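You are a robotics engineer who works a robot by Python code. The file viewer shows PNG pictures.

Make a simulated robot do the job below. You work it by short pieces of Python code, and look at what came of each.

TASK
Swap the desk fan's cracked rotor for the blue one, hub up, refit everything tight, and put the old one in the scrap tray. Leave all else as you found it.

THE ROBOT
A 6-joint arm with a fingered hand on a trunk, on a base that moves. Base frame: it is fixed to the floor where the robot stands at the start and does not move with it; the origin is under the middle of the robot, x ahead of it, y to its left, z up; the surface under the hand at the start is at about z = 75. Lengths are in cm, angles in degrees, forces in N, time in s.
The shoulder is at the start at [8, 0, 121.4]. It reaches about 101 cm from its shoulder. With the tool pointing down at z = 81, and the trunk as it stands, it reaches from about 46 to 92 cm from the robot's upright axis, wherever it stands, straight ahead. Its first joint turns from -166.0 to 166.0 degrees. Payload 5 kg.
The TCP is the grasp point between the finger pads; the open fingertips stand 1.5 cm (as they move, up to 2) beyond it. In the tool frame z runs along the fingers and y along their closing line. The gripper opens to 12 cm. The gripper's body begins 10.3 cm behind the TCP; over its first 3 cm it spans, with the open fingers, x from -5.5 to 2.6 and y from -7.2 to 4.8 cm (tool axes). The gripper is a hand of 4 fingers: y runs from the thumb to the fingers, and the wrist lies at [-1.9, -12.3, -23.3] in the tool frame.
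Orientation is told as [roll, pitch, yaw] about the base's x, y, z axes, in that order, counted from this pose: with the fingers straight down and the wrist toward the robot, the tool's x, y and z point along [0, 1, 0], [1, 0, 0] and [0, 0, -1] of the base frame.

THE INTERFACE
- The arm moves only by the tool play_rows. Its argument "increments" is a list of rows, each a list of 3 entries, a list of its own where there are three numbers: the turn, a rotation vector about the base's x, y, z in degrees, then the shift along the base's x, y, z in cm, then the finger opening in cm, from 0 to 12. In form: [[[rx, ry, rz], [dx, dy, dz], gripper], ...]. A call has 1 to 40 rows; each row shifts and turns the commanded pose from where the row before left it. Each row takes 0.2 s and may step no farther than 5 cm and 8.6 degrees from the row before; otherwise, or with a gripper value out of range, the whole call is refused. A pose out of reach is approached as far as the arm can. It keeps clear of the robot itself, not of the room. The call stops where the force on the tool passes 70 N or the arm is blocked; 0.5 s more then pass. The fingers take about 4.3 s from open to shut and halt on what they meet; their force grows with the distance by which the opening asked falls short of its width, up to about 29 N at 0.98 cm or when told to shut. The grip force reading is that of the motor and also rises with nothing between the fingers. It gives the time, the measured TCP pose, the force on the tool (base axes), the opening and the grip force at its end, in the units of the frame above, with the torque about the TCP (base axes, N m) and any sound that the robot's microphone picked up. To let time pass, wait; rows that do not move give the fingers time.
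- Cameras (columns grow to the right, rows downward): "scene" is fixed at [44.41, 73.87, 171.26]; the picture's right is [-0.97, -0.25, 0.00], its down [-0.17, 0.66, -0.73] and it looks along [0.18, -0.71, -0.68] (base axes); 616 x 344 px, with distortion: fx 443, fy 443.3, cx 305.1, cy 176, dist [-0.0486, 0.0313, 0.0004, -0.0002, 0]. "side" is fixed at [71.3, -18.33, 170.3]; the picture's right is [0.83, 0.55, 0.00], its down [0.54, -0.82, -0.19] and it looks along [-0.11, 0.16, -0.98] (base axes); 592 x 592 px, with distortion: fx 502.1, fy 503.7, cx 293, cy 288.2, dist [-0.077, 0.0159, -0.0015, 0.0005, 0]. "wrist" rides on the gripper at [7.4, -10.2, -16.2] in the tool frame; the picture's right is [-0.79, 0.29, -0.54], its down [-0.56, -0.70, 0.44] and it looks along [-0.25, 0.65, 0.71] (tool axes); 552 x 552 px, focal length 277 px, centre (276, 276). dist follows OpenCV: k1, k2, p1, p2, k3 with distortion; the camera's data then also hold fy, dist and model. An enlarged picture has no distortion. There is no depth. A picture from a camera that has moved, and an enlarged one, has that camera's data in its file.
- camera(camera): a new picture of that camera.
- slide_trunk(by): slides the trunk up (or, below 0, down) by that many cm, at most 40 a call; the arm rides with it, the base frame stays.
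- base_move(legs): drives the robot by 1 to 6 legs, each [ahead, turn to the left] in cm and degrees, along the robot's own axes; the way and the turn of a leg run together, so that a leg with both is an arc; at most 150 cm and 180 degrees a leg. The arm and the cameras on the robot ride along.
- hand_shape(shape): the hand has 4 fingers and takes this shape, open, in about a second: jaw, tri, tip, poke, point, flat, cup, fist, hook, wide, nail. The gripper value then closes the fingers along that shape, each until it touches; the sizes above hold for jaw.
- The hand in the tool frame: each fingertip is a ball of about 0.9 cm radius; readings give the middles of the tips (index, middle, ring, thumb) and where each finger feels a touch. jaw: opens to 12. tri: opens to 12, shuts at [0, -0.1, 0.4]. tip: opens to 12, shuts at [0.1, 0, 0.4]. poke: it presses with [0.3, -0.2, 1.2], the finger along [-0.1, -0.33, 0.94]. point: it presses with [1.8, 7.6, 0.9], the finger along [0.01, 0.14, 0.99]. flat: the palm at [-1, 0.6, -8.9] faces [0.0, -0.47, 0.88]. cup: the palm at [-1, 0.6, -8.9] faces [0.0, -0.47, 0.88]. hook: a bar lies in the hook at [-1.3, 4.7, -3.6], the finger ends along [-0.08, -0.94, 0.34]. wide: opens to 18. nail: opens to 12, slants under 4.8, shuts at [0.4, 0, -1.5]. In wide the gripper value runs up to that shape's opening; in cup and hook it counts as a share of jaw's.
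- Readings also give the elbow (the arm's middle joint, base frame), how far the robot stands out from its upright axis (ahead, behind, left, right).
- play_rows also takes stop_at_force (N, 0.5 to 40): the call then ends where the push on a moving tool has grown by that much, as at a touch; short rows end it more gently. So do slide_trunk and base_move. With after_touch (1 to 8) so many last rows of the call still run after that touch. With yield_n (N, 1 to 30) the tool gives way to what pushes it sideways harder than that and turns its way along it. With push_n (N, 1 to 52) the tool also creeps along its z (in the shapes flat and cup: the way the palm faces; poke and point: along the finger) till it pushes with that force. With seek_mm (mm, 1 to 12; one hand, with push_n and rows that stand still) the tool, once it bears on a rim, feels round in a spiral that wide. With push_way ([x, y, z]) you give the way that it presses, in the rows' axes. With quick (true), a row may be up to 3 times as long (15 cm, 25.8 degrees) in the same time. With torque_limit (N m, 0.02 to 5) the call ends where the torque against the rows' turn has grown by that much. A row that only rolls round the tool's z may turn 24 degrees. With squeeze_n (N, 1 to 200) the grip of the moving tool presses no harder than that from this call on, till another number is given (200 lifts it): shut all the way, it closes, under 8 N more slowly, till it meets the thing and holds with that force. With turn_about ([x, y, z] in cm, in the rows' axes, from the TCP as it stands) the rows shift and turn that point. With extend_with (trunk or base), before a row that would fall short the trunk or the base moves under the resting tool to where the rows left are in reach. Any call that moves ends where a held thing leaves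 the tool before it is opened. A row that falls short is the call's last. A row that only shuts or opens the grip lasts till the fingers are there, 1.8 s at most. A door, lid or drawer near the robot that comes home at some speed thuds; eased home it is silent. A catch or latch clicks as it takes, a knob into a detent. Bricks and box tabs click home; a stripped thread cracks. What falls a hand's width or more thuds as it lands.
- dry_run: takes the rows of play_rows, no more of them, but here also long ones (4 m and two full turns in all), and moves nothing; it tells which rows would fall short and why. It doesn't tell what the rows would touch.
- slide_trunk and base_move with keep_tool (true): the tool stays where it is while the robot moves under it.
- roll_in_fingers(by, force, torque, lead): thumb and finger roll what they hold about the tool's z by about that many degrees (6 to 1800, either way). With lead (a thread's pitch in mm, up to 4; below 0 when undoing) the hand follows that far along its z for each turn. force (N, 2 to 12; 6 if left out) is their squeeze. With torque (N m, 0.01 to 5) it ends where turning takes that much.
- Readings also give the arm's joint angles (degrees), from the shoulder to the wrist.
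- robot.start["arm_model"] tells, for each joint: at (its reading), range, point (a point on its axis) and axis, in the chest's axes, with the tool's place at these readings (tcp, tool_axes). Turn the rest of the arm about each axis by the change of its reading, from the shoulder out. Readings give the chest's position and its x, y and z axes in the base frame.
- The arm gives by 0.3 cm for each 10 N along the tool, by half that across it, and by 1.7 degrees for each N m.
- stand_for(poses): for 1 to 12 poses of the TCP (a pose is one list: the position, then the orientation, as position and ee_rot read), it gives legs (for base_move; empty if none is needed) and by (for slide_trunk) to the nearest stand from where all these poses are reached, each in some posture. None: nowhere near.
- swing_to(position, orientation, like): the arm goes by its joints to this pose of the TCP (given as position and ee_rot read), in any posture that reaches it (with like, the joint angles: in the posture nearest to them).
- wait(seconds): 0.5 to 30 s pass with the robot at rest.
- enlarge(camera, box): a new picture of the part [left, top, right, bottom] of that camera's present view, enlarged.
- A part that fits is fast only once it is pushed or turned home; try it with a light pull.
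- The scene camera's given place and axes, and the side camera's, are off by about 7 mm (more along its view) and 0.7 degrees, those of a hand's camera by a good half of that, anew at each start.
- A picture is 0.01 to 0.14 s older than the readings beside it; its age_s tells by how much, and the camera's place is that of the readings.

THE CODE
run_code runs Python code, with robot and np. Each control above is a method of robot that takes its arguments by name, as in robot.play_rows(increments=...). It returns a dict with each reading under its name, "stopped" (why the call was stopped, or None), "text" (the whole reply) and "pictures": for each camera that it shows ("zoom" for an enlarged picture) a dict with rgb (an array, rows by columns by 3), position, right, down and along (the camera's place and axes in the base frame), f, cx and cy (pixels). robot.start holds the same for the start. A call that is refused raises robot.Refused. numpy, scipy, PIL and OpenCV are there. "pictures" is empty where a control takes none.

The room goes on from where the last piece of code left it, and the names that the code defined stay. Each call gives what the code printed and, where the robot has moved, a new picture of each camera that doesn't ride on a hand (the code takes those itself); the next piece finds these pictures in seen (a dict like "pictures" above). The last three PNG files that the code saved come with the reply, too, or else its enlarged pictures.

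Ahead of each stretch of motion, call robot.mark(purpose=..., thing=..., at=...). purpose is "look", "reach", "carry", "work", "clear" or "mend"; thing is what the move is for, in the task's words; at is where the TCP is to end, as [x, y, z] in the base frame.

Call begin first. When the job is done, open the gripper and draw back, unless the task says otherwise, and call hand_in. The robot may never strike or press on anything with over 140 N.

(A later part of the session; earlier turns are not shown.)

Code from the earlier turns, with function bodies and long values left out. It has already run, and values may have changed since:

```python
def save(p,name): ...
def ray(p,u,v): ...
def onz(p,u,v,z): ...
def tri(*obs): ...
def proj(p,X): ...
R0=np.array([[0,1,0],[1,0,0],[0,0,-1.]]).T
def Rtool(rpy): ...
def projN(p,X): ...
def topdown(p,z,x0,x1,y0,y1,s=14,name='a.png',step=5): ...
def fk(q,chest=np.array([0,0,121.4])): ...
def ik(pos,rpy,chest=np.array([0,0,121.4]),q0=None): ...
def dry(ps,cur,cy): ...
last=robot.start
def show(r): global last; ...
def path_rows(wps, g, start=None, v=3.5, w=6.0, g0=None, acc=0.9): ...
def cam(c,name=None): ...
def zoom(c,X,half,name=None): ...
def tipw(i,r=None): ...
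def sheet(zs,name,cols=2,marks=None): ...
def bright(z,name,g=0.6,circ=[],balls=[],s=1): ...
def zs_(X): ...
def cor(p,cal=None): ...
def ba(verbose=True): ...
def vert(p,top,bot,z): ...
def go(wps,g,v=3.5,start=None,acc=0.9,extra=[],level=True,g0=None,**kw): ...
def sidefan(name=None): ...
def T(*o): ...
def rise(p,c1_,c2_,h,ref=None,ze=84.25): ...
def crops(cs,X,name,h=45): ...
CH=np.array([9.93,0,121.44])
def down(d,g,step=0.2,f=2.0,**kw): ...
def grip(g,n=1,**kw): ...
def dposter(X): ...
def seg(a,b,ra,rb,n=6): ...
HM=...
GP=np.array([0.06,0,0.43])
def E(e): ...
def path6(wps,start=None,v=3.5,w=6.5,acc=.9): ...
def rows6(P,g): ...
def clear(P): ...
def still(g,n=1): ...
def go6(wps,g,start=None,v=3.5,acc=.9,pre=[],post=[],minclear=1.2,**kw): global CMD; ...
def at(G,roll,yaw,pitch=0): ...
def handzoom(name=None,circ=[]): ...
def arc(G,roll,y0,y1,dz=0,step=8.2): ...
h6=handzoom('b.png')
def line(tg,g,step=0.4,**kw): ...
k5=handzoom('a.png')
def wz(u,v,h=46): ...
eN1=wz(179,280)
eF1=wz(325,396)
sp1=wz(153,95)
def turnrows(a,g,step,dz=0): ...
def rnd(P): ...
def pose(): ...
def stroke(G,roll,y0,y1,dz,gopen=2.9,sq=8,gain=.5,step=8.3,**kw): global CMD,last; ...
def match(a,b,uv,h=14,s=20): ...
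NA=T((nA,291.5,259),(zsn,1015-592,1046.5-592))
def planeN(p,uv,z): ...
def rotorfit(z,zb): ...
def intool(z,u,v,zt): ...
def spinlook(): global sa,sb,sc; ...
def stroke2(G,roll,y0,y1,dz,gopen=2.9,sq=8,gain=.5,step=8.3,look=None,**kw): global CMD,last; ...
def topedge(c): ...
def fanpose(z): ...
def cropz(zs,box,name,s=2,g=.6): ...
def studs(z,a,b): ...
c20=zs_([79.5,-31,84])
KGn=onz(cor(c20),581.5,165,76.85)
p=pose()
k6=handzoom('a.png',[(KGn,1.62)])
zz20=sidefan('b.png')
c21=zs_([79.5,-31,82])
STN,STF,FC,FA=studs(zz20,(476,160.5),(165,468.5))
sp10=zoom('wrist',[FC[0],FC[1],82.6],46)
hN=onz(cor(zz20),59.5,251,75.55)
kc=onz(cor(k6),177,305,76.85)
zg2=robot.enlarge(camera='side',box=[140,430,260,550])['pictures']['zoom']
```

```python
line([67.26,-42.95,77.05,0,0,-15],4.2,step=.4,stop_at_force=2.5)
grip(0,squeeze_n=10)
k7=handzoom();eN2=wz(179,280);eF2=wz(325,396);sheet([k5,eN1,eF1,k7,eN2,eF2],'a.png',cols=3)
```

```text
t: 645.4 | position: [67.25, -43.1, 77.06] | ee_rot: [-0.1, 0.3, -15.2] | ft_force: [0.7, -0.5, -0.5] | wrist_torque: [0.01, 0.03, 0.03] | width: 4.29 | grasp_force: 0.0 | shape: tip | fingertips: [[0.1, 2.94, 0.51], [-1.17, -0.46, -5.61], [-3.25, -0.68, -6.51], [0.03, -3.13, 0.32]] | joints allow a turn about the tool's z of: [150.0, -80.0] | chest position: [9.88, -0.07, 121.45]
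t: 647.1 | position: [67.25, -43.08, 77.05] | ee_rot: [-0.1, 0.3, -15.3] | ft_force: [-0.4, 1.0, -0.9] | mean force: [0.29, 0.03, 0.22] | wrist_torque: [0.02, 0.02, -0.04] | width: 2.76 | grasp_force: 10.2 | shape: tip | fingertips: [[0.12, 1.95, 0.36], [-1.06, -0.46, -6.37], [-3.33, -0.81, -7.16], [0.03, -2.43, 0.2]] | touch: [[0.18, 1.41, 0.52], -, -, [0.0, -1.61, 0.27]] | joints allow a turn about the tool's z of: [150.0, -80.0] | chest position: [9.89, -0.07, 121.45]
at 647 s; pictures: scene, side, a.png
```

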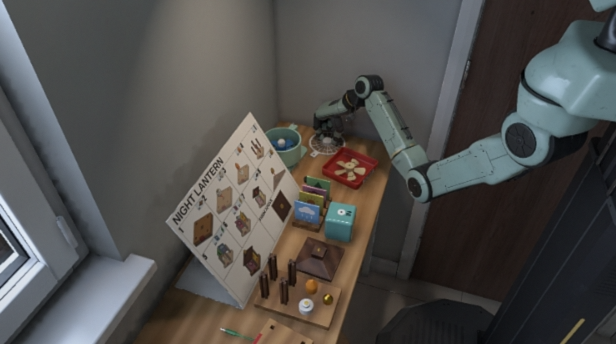

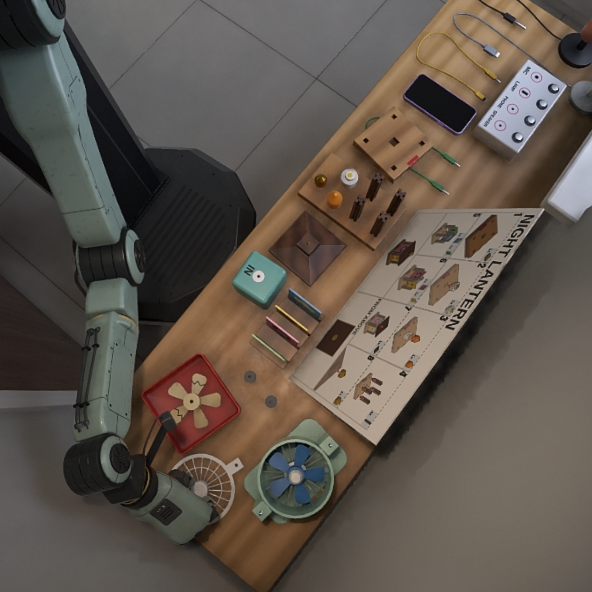

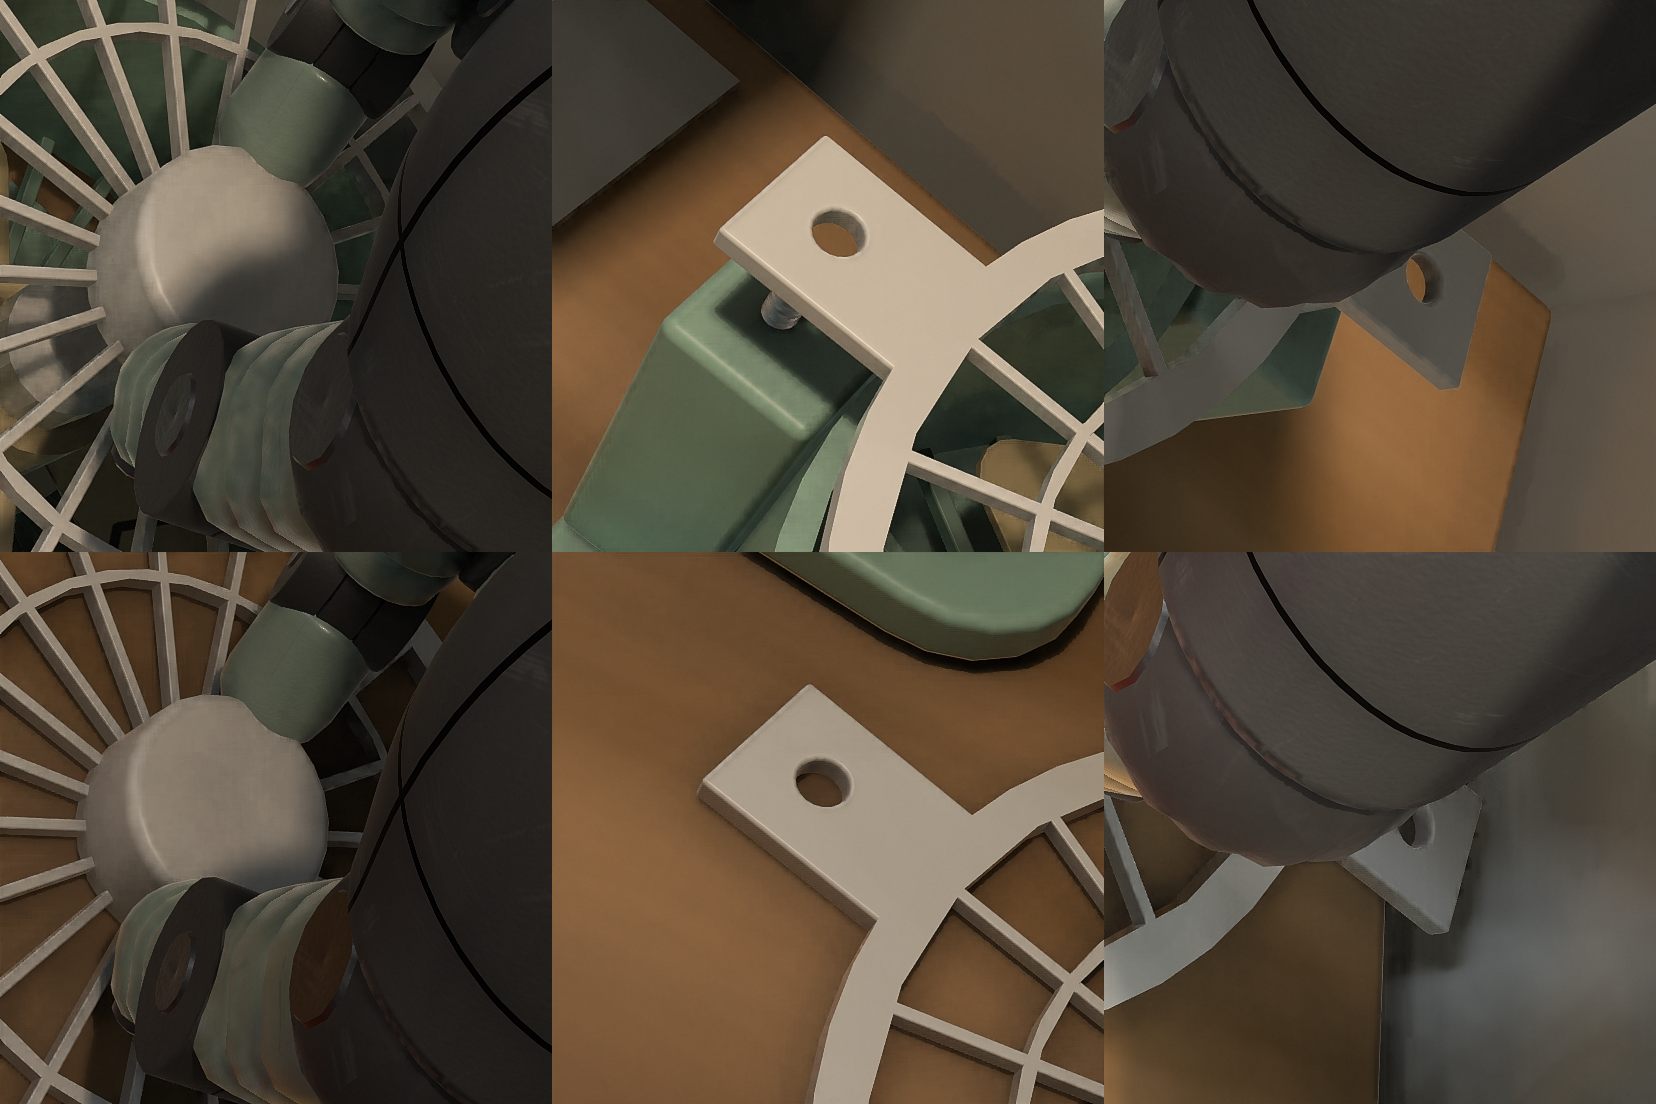

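```python
tN=intool(eN2,823-552,782-552,1.55);tF=intool(eF2,1417-1104,822-552,1.55);print(tN,tF,np.linalg.norm(tN-tF))
print(intool(eN1,839-552,232,1.58),intool(eF1,1424-1104,277,1.58))
tc=(tN+tF)/2;d=R0@(tN-tF);rel=np.degrees(np.arctan2(d[1],d[0]));yaw=FA-rel;print(tc,rel,yaw)
tg=np.r_[FC[:2]-(Rtool([0,0,yaw])@tc)[:2],87.8,0,0,yaw];print(tg)
robot.mark(purpose='carry',thing="fan guard",at=[tg[0],tg[1],85.9])
p=pose()
go6([[p[0],p[1],80,0,0,-15.2],[p[0]+.3,p[1]+.2,86.5,0,0,-15],[71.5,-38.5,89.2,0,0,-11],[78,-32.2,89,0,0,yaw-1],tg],0,v=2.8,acc=.6)
def guardlook():
    global ga,gb,gc,gd
    zt=last['position'][2]-1.57
    circ=[([*STN[:2],zt],.33),([*STF[:2],zt],.33),([*FC[:2],zt],6.33),([*FC[:2],zt],3.95)]
    ga=sidefan();bright(cor(ga),'a.png',circ=circ,s=2,g=.8)
    gb=wz(179,280);gc=wz(325,396);sheet([cor(gb),cor(gc)],'b.png',marks=[[circ[0][0],STN,STN-[0,0,1.25]],[circ[1][0],STF]])
    gd=zs_([79,-33,85]);bright(cor(gd),'c.png',circ=circ,s=2,g=.8)
guardlook()
```

```text
[8.   0.9  1.55] [-7.52 -1.13  1.55] 15.655493962062927
[7.83 1.14 1.58] [-7.76 -1.11  1.58]
[ 0.24 -0.11  1.55] 82.55302340650472 -5.734191080901596
[ 79.73 -30.58  87.8    0.     0.    -5.73]
t: 650.3 | position: [79.67, -30.37, 87.85] | ee_rot: [0.3, 0.0, -5.9] | ft_force: [0.1, -0.6, 0.0] | wrist_torque: [0.02, 0.02, 0.0] | width: 2.75 | grasp_force: 9.8 | shape: tip | fingertips: [[0.12, 1.95, 0.36], [-1.16, -0.2, -6.99], [-3.24, -0.45, -7.85], [0.03, -2.43, 0.2]] | touch: [[0.1, 1.45, 0.53], -, -, [-0.02, -1.61, 0.29]] | joints allow a turn about the tool's z of: [110.0, -80.0] | chest position: [9.89, -0.05, 121.45]
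at 650 s; pictures: scene, side, a.png, b.png, c.png
```

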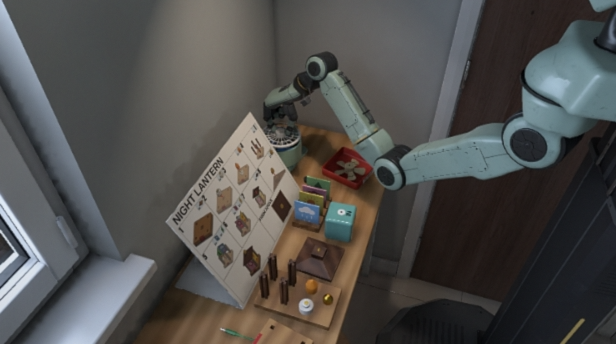

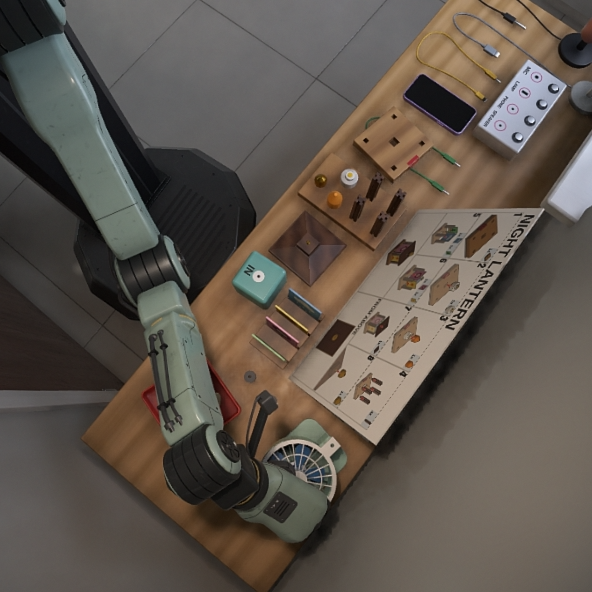

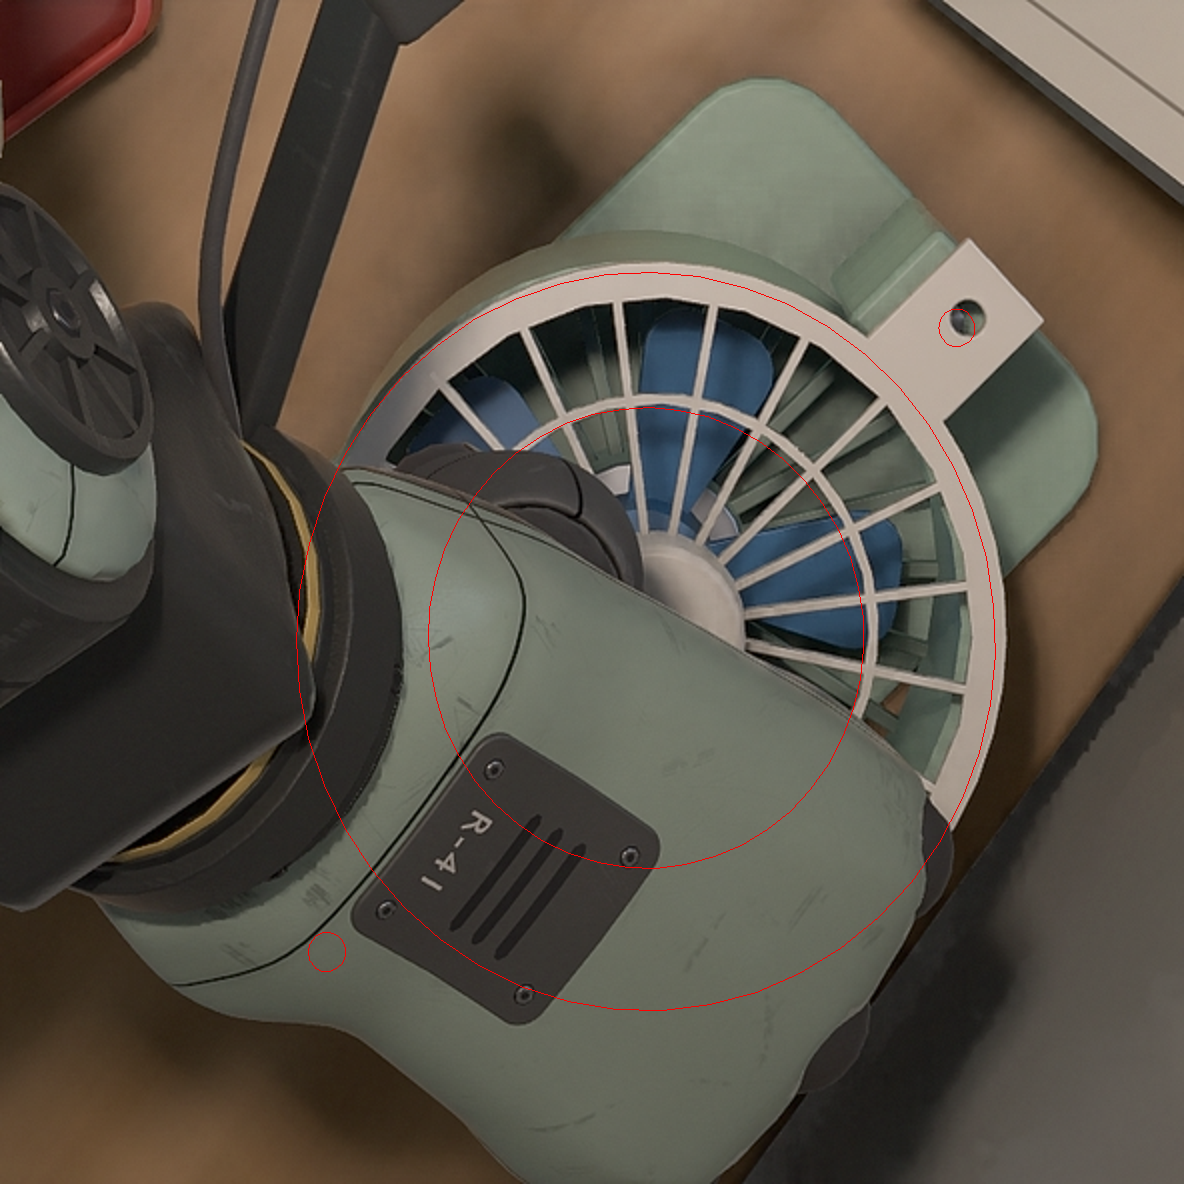

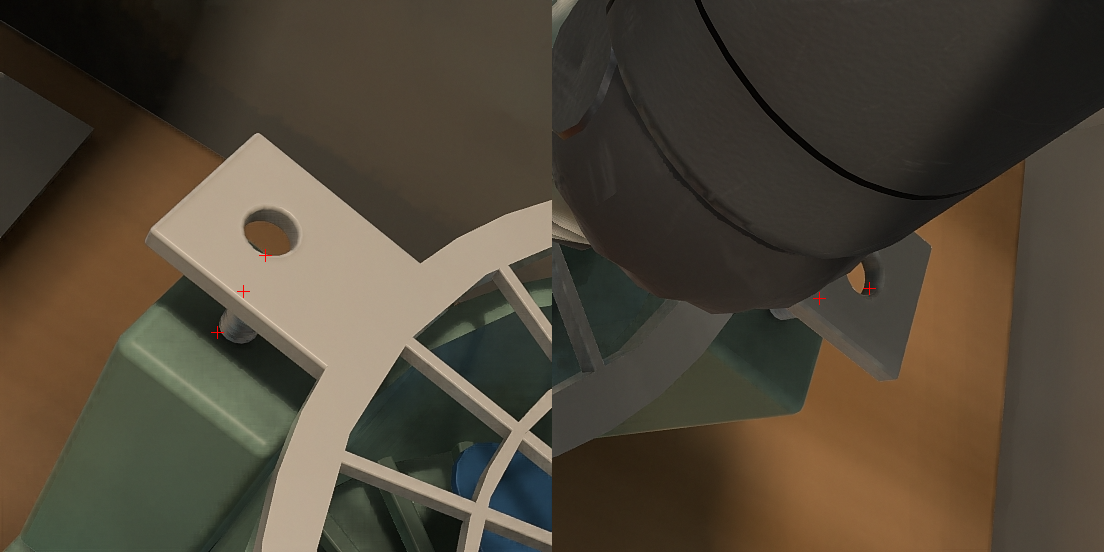

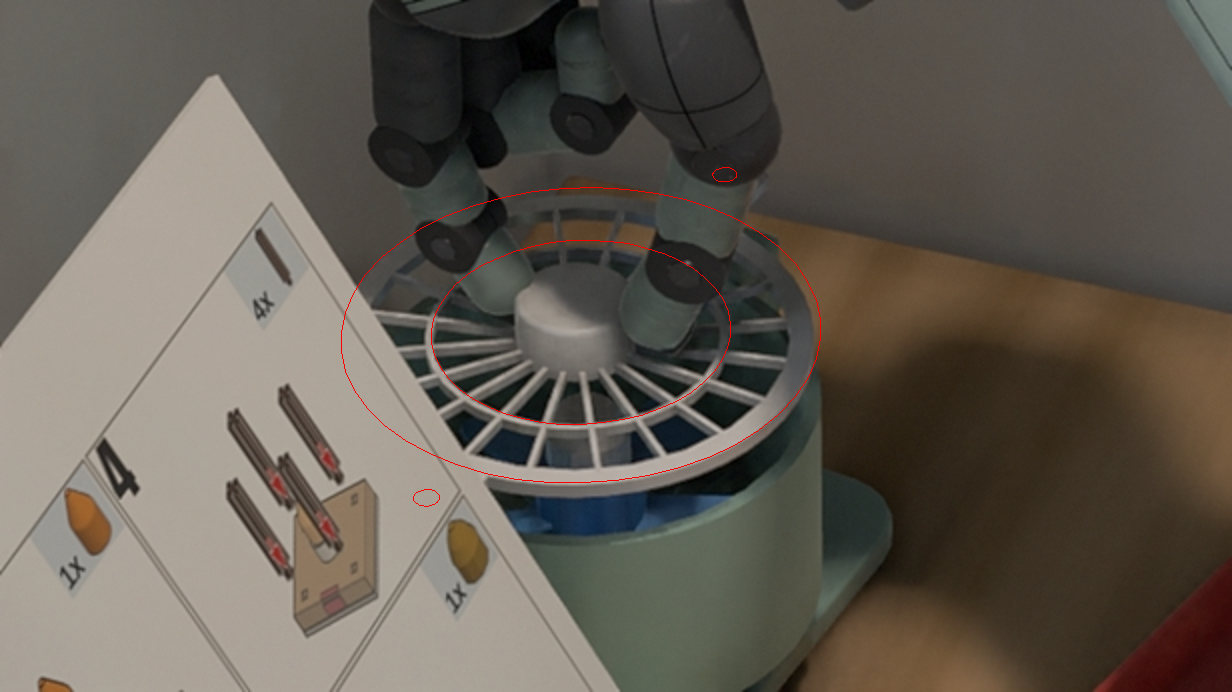

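```python
r=show(robot.play_rows(increments=[[[0,0,0],[-.03,-.12,-.2],0]]*2,stop_at_force=3))
guardlook()
```

```text
t: 651.2 | position: [79.74, -30.76, 87.43] | ee_rot: [0.0, -0.1, -5.3] | ft_force: [-0.8, 0.6, 0.0] | wrist_torque: [-0.02, 0.01, 0.01] | width: 2.75 | grasp_force: 10.1 | shape: tip | fingertips: [[0.12, 1.95, 0.36], [-1.16, -0.2, -6.99], [-3.24, -0.45, -7.85], [0.03, -2.43, 0.2]] | touch: [[0.09, 1.4, 0.56], -, -, [-0.03, -1.64, 0.3]] | joints allow a turn about the tool's z of: [110.0, -80.0] | chest position: [9.89, -0.05, 121.45]
at 651 s; pictures: scene, side, a.png, b.png, c.png
```

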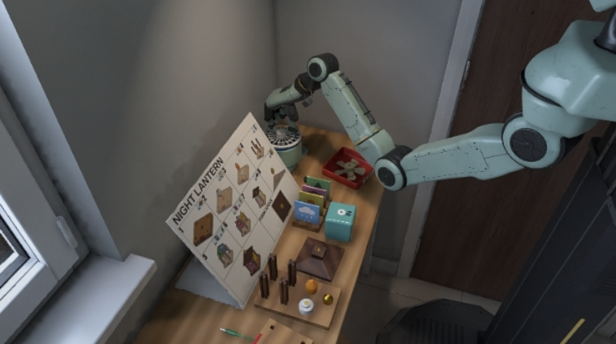

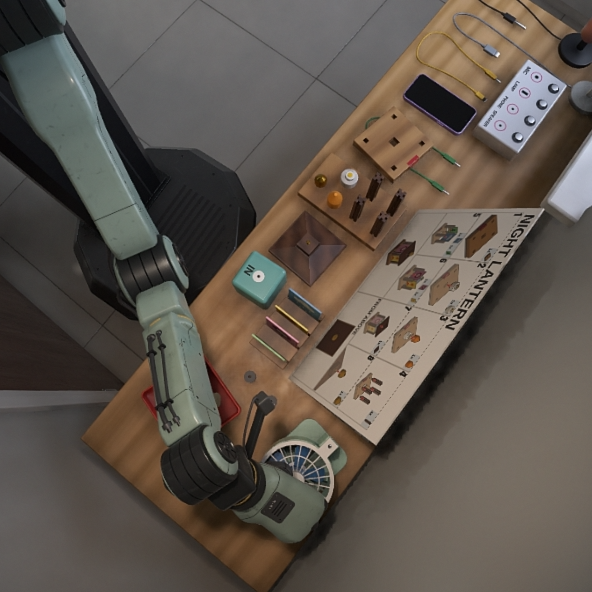

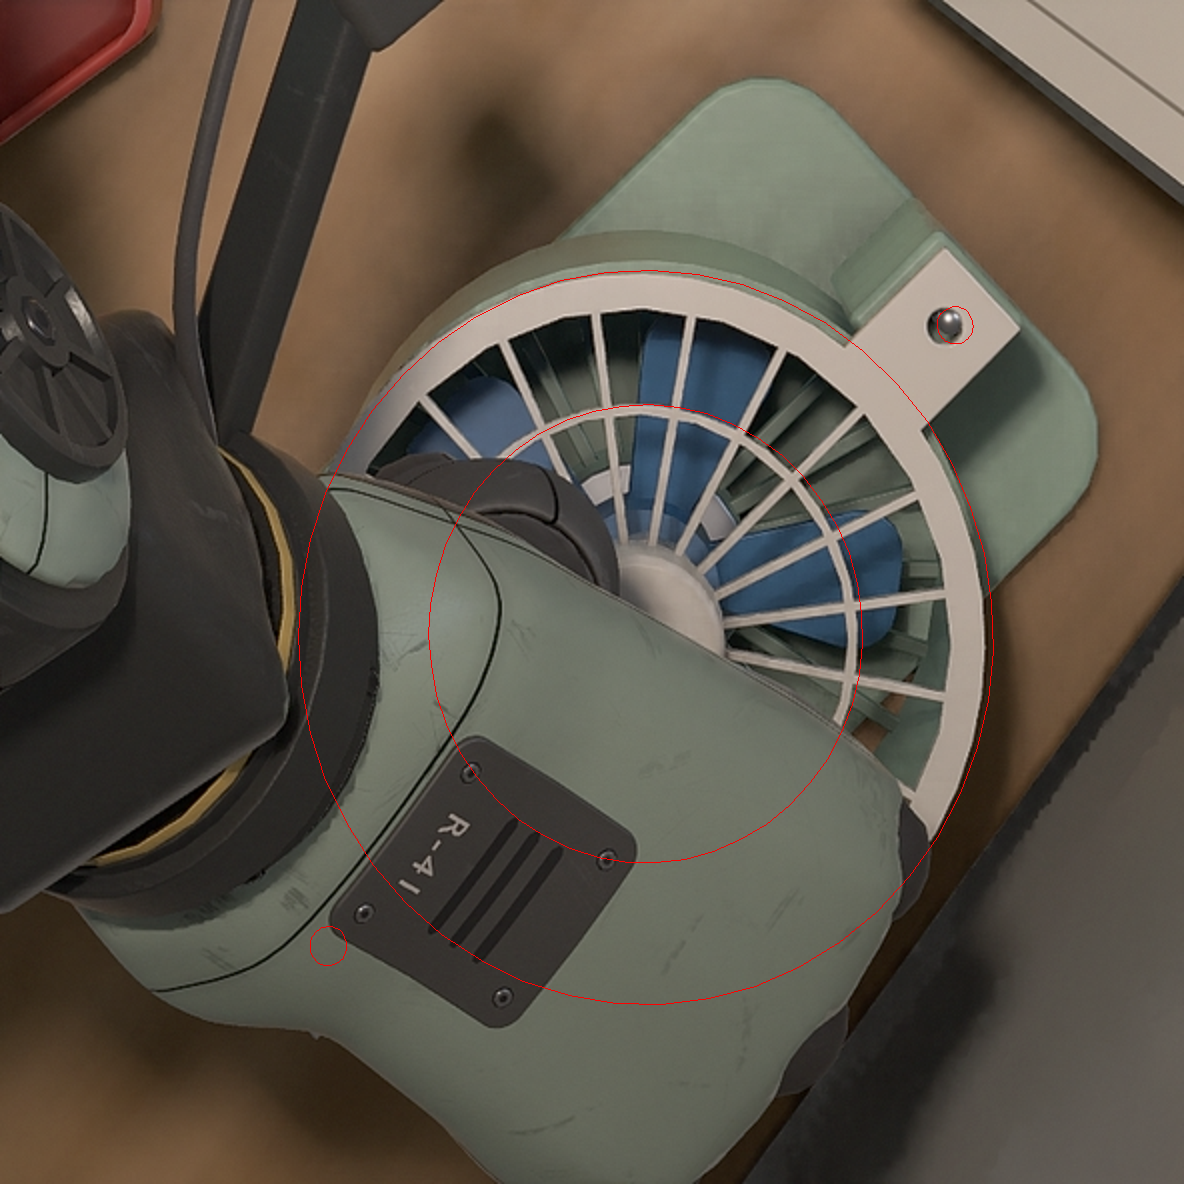

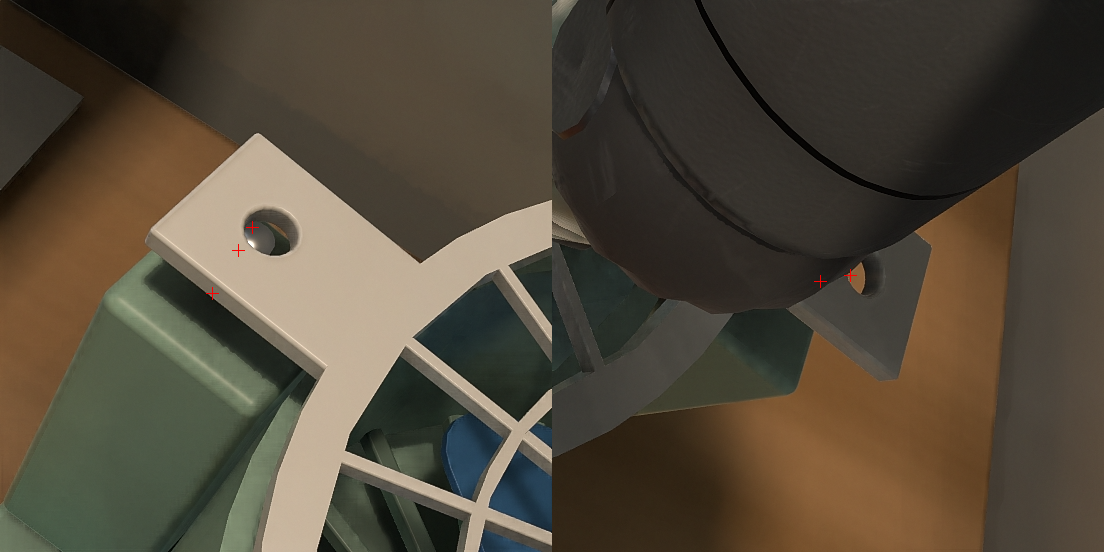

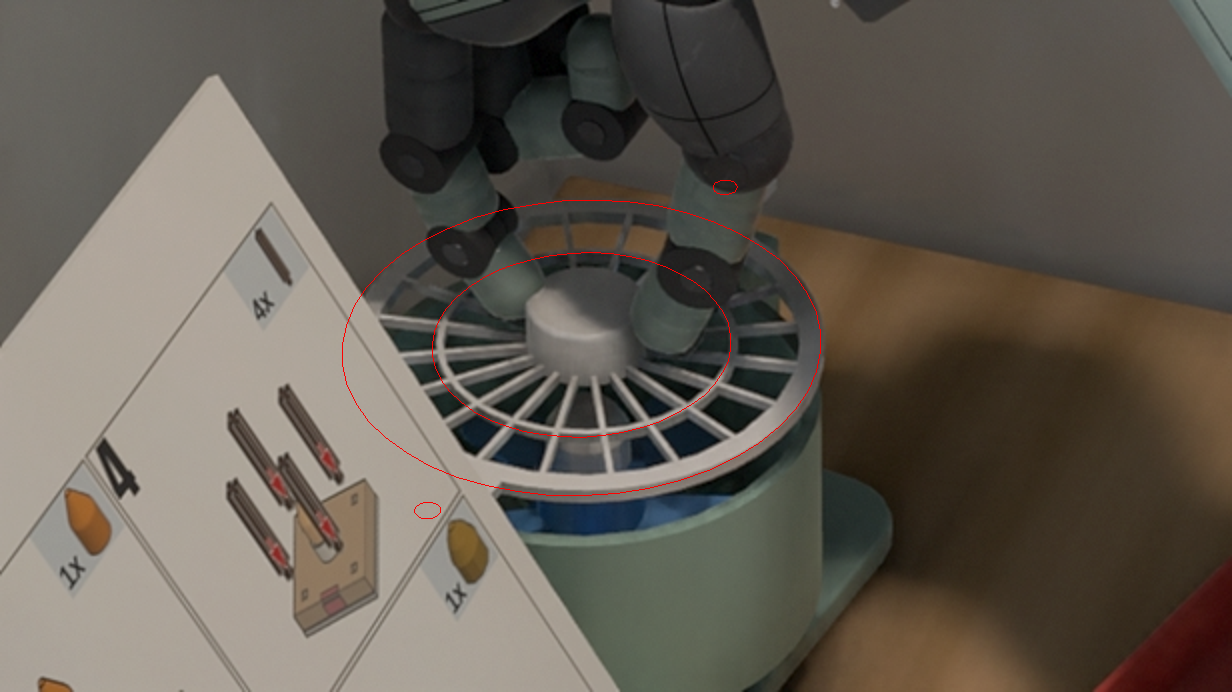

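```python
r=show(robot.play_rows(increments=[[[0,0,0],[.08,.06,-.12],0]]+[[[0,0,0],[0,0,-.15],0]]*3+[[[0,0,0],[0,0,-.25],0]]*6,stop_at_force=4))
guardlook()
```

```text
t: 653.8 | position: [79.87, -30.67, 85.92] | ee_rot: [0.2, -0.1, -5.5] | ft_force: [0.1, -0.7, 1.9] | wrist_torque: [0.0, 0.03, 0.0] | width: 2.74 | grasp_force: 9.8 | shape: tip | fingertips: [[0.15, 2.07, 0.53], [-1.16, -0.2, -6.99], [-3.24, -0.45, -7.85], [0.02, -2.31, 0.27]] | touch: [[0.1, 1.45, 0.56], -, -, [0.02, -1.64, 0.3]] | joints allow a turn about the tool's z of: [120.0, -70.0] | chest position: [9.86, -0.05, 121.45] | stopped in row 10: the force on the tool changed by as much as was asked; the commanded pose now lies on the row's line, as far along as the tool got
at 654 s; pictures: scene, side, a.png, b.png, c.png
```

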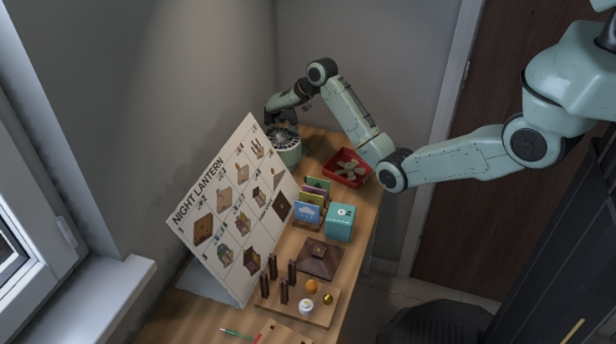

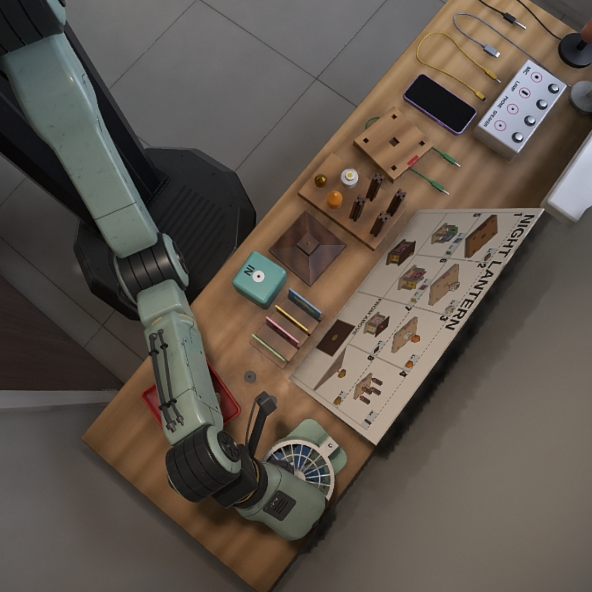

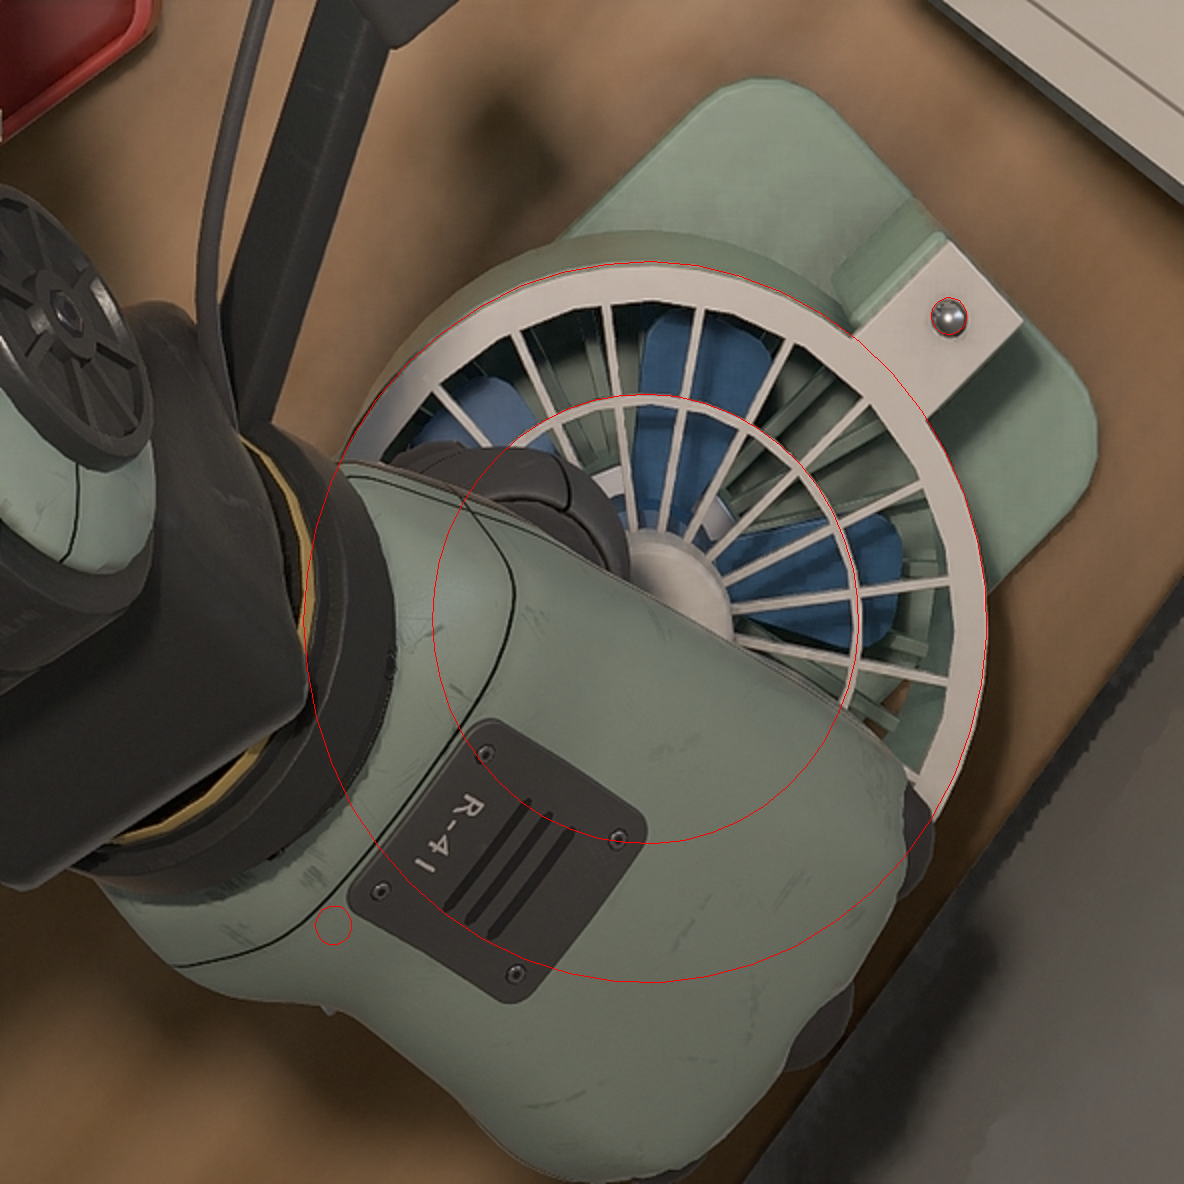

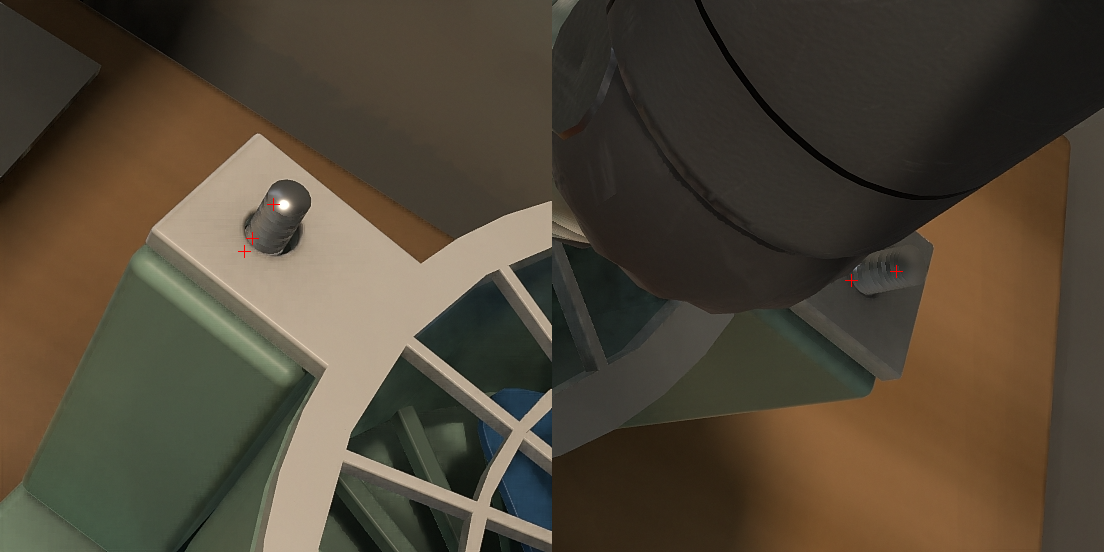

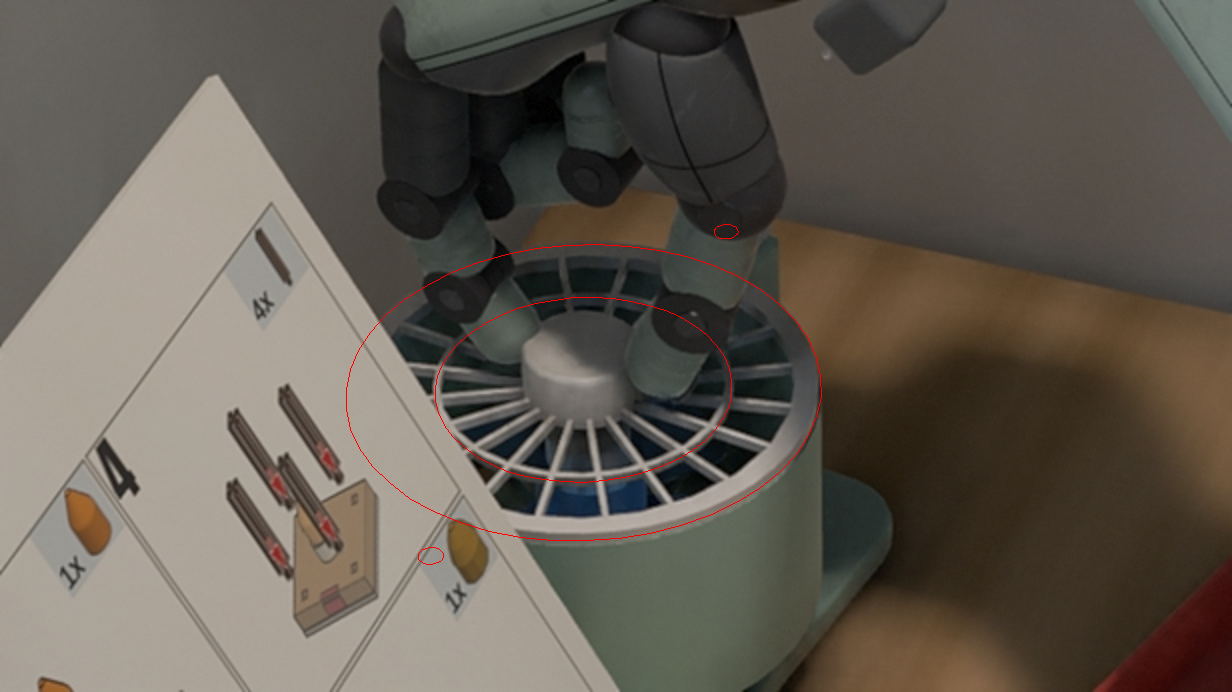

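```python
for G,th,rng in ((np.r_[STN[:2],85.55],15,range(-55,61,10)),(np.r_[STN[:2],85.55],18,range(-55,61,10)),(np.r_[STF[:2],85.55],0,range(-100,31,10))):
    out=[]
    for ps in rng:
        Rm=Rtool([th,0,ps]);tcp=G-Rm@GP;X=tcp+HM[:,:3]@Rm.T
        d=(dposter(X)-HM[:,3]).min();q,e,_=ik(tcp,[th,0,ps],CH,q0=[30,50,0,60,0,-75,0])
        out.append('%d:%.1f(%d,y%.0f)'%(ps,d,q[3],(X[:,1]-HM[:,3]).min()))
    print(th,' '.join(out))
robot.mark(purpose='clear',thing="fan guard",at=[79.9,-30.7,88])
show(robot.play_rows(increments=still(4.0)))
gA=np.array([69.1,-22.66,76.33]);tg=at(gA,15,-15)
robot.mark(purpose='reach',thing="fan guard's near thumb nut",at=tg[:3].tolist())
p=pose()
go6([[p[0],p[1],88,0,0,-5.5],[76,-27.5,88.8,6,0,-9],[70.3,-23.4,86.5,13,0,-14],tg+[0,0,5,0,0,0],tg+[0,0,2,0,0,0]],3.5)
h8=handzoom('a.png',[(NA[0],1.15)]);zz21=sidefan('b.png');c22=zs_([79,-33,84]);bright(c22,'c.png',s=2,g=.8)
```

```text
15 -55:-0.3(99,y-31) -45:0.4(99,y-32) -35:1.2(97,y-32) -25:2.0(94,y-32) -15:2.7(90,y-33) -5:3.5(85,y-36) 5:4.2(79,y-38) 15:4.1(72,y-40) 25:3.8(64,y-41) 35:3.3(55,y-42) 45:2.7(43,y-43) 55:2.1(25,y-43)
18 -55:-0.2(100,y-32) -45:0.6(99,y-32) -35:1.4(97,y-32) -25:2.1(94,y-33) -15:2.9(89,y-34) -5:3.6(84,y-37) 5:4.3(77,y-39) 15:4.7(69,y-41) 25:4.3(60,y-42) 35:3.8(50,y-43) 45:3.2(36,y-44) 55:2.7(11,y-44)
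0 -100:5.8(67,y-44) -90:5.8(73,y-44) -80:4.6(78,y-44) -70:4.5(82,y-45) -60:5.3(84,y-45) -50:6.8(86,y-45) -40:8.6(86,y-45) -30:10.7(86,y-45) -20:12.8(84,y-45) -10:15.0(81,y-44) 0:16.6(77,y-46) 10:16.0(72,y-48) 20:15.3(65,y-50) 30:14.8(58,y-52)
t: 655.2 | position: [79.87, -30.68, 85.89] | ee_rot: [0.3, -0.2, -5.5] | ft_force: [0.2, -1.0, 1.0] | mean force: [-0.14, 0.12, 0.86] | wrist_torque: [0.01, -0.03, -0.03] | width: 4.47 | grasp_force: 0.0 | shape: tip | fingertips: [[-0.06, 3.37, 0.44], [-1.11, -0.38, -5.76], [-3.26, -0.86, -6.56], [0.01, -2.94, 0.33]] | touch: [[0.28, 3.68, 1.48], -, -, -] | joints allow a turn about the tool's z of: [120.0, -70.0] | chest position: [9.88, -0.06, 121.45]
t: 657.8 | position: [68.99, -22.96, 78.82] | ee_rot: [15.0, 0.1, -14.9] | ft_force: [0.5, 0.1, -0.4] | wrist_torque: [0.01, -0.01, 0.01] | width: 3.5 | grasp_force: 0.1 | shape: tip | fingertips: [[0.02, 2.64, 0.54], [-1.15, -0.32, -5.69], [-3.26, -0.86, -6.56], [-0.03, -2.8, 0.31]] | joints allow a turn about the tool's z of: [70.0, -80.0] | chest position: [9.87, -0.05, 121.45]
at 658 s; pictures: scene, side, a.png, b.png, c.png
```

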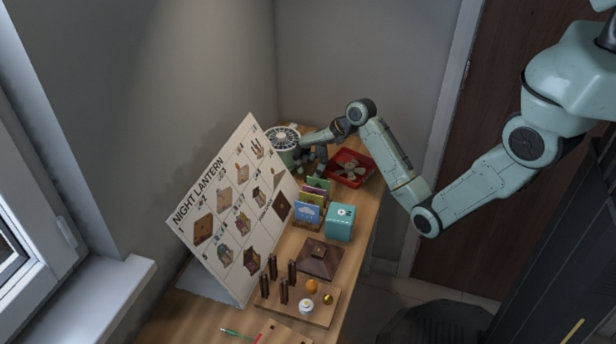

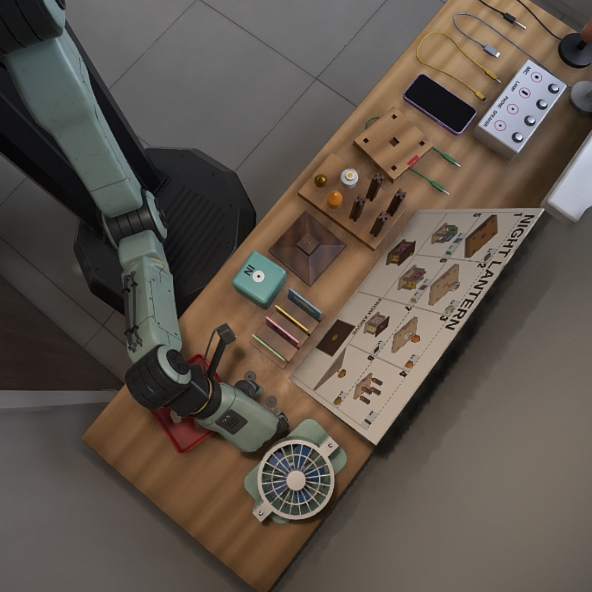

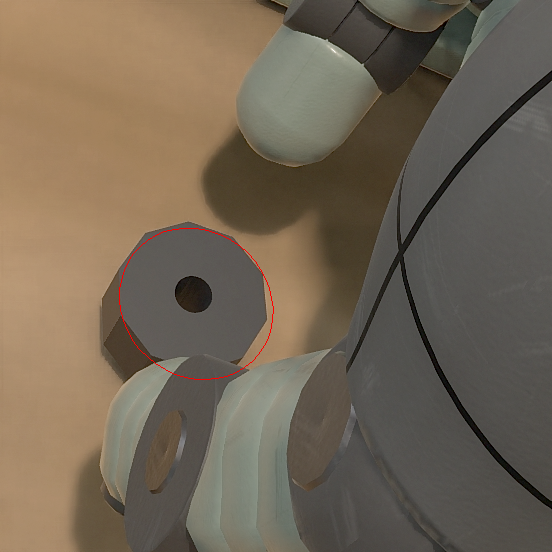

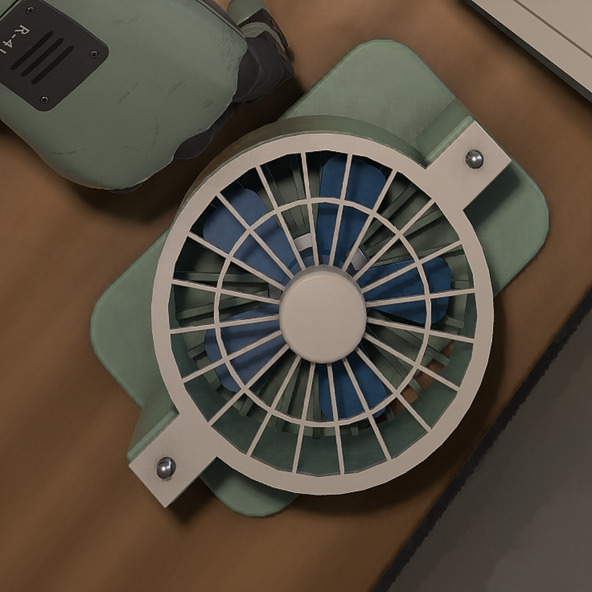

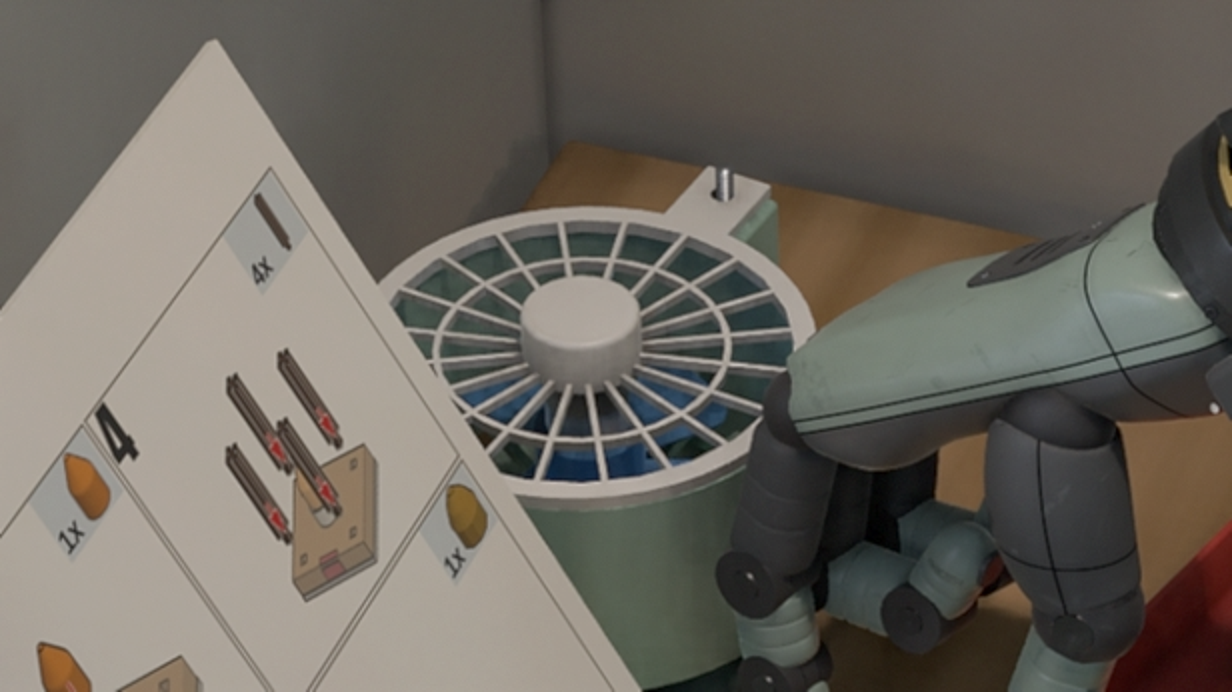

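```python
q=onz(cor(h8),193.5,294,76.7);print(q)
gA=np.r_[(q[:2]+NA[0][:2])/2,76.33]
line(at(gA,15,-21),3.2,step=.45,stop_at_force=2)
h9=handzoom()
grip(0,squeeze_n=8)
h10=handzoom()
if 1.5<last['width']<2.3:
    tn=intool(h10,255,240,0.0)
    tg=at([STN[0],STN[1],87.2],15,45)
    robot.mark(purpose='carry',thing="fan guard's near thumb nut",at=[tg[0],tg[1],86.15])
    p=pose()
    go6([[p[0],p[1],80,15,0,-21],[69.8,-22.8,86.3,15,0,-15],[74,-23,88.8,15,0,8],[80.3,-22.9,88.8,15,0,38],tg],0,v=3,acc=.6)
def nutlook(ST,dz):
    global na,nb
    zt=last['position'][2]+dz
    circ=[([*ST[:2],zt],.25),([*ST[:2],zt],1.15)]
    na=handzoom('b.png',circ+[([*ST[:2],84.3],.33)]);nb=zoom('side',[*ST[:2],zt],25);bright(cor(nb),'c.png',circ=circ)
nutlook(STN,-0.05);sheet([h9,h10,h6],'a.png',cols=3)
```

```text
[ 69.18 -22.57  76.7 ]
t: 660.4 | position: [69.12, -22.74, 76.68] | ee_rot: [14.6, -0.1, -21.1] | ft_force: [-0.1, 0.0, -0.2] | wrist_torque: [-0.01, 0.05, -0.04] | width: 3.17 | grasp_force: 0.0 | shape: tip | fingertips: [[0.14, 2.52, 0.51], [-1.22, -0.39, -5.66], [-3.26, -0.77, -6.56], [-0.09, -2.58, 0.4]] | touch: [-, -, -, [-0.79, -2.97, 1.52]] | joints allow a turn about the tool's z of: [70.0, -90.0] | chest position: [9.87, -0.05, 121.45] | stopped in row 5: the force on the tool changed by as much as was asked; the commanded pose now lies on the row's line, as far along as the tool got
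t: 661.9 | position: [69.13, -22.74, 76.64] | ee_rot: [14.6, -0.1, -21.1] | ft_force: [-0.1, 0.1, -0.1] | mean force: [-0.07, 0.12, 0.18] | wrist_torque: [0.01, 0.01, -0.02] | width: 2.07 | grasp_force: 8.2 | shape: tip | fingertips: [[0.17, 1.86, 0.47], [-1.09, -0.38, -6.17], [-3.3, -0.78, -7.16], [0.0, -1.79, 0.35]] | touch: [[0.12, 1.11, 0.36], -, -, [-0.15, -1.14, 0.29]] | joints allow a turn about the tool's z of: [70.0, -90.0] | chest position: [9.88, -0.05, 121.45]
t: 665.8 | position: [81.47, -22.67, 87.49] | ee_rot: [15.3, -0.1, 44.7] | ft_force: [0.3, -0.2, -0.3] | wrist_torque: [0.04, 0.0, 0.0] | width: 1.94 | grasp_force: 7.5 | shape: tip | fingertips: [[0.17, 1.86, 0.47], [-1.17, -0.25, -6.98], [-3.39, -0.55, -7.84], [0.14, -1.87, 0.26]] | touch: [[0.09, 1.17, 0.51], -, -, [-0.05, -1.12, 0.27]] | joints allow a turn about the tool's z of: [130.0, -10.0] | chest position: [9.88, -0.05, 121.45]
at 666 s; pictures: scene, side, b.png, c.png, a.png
```

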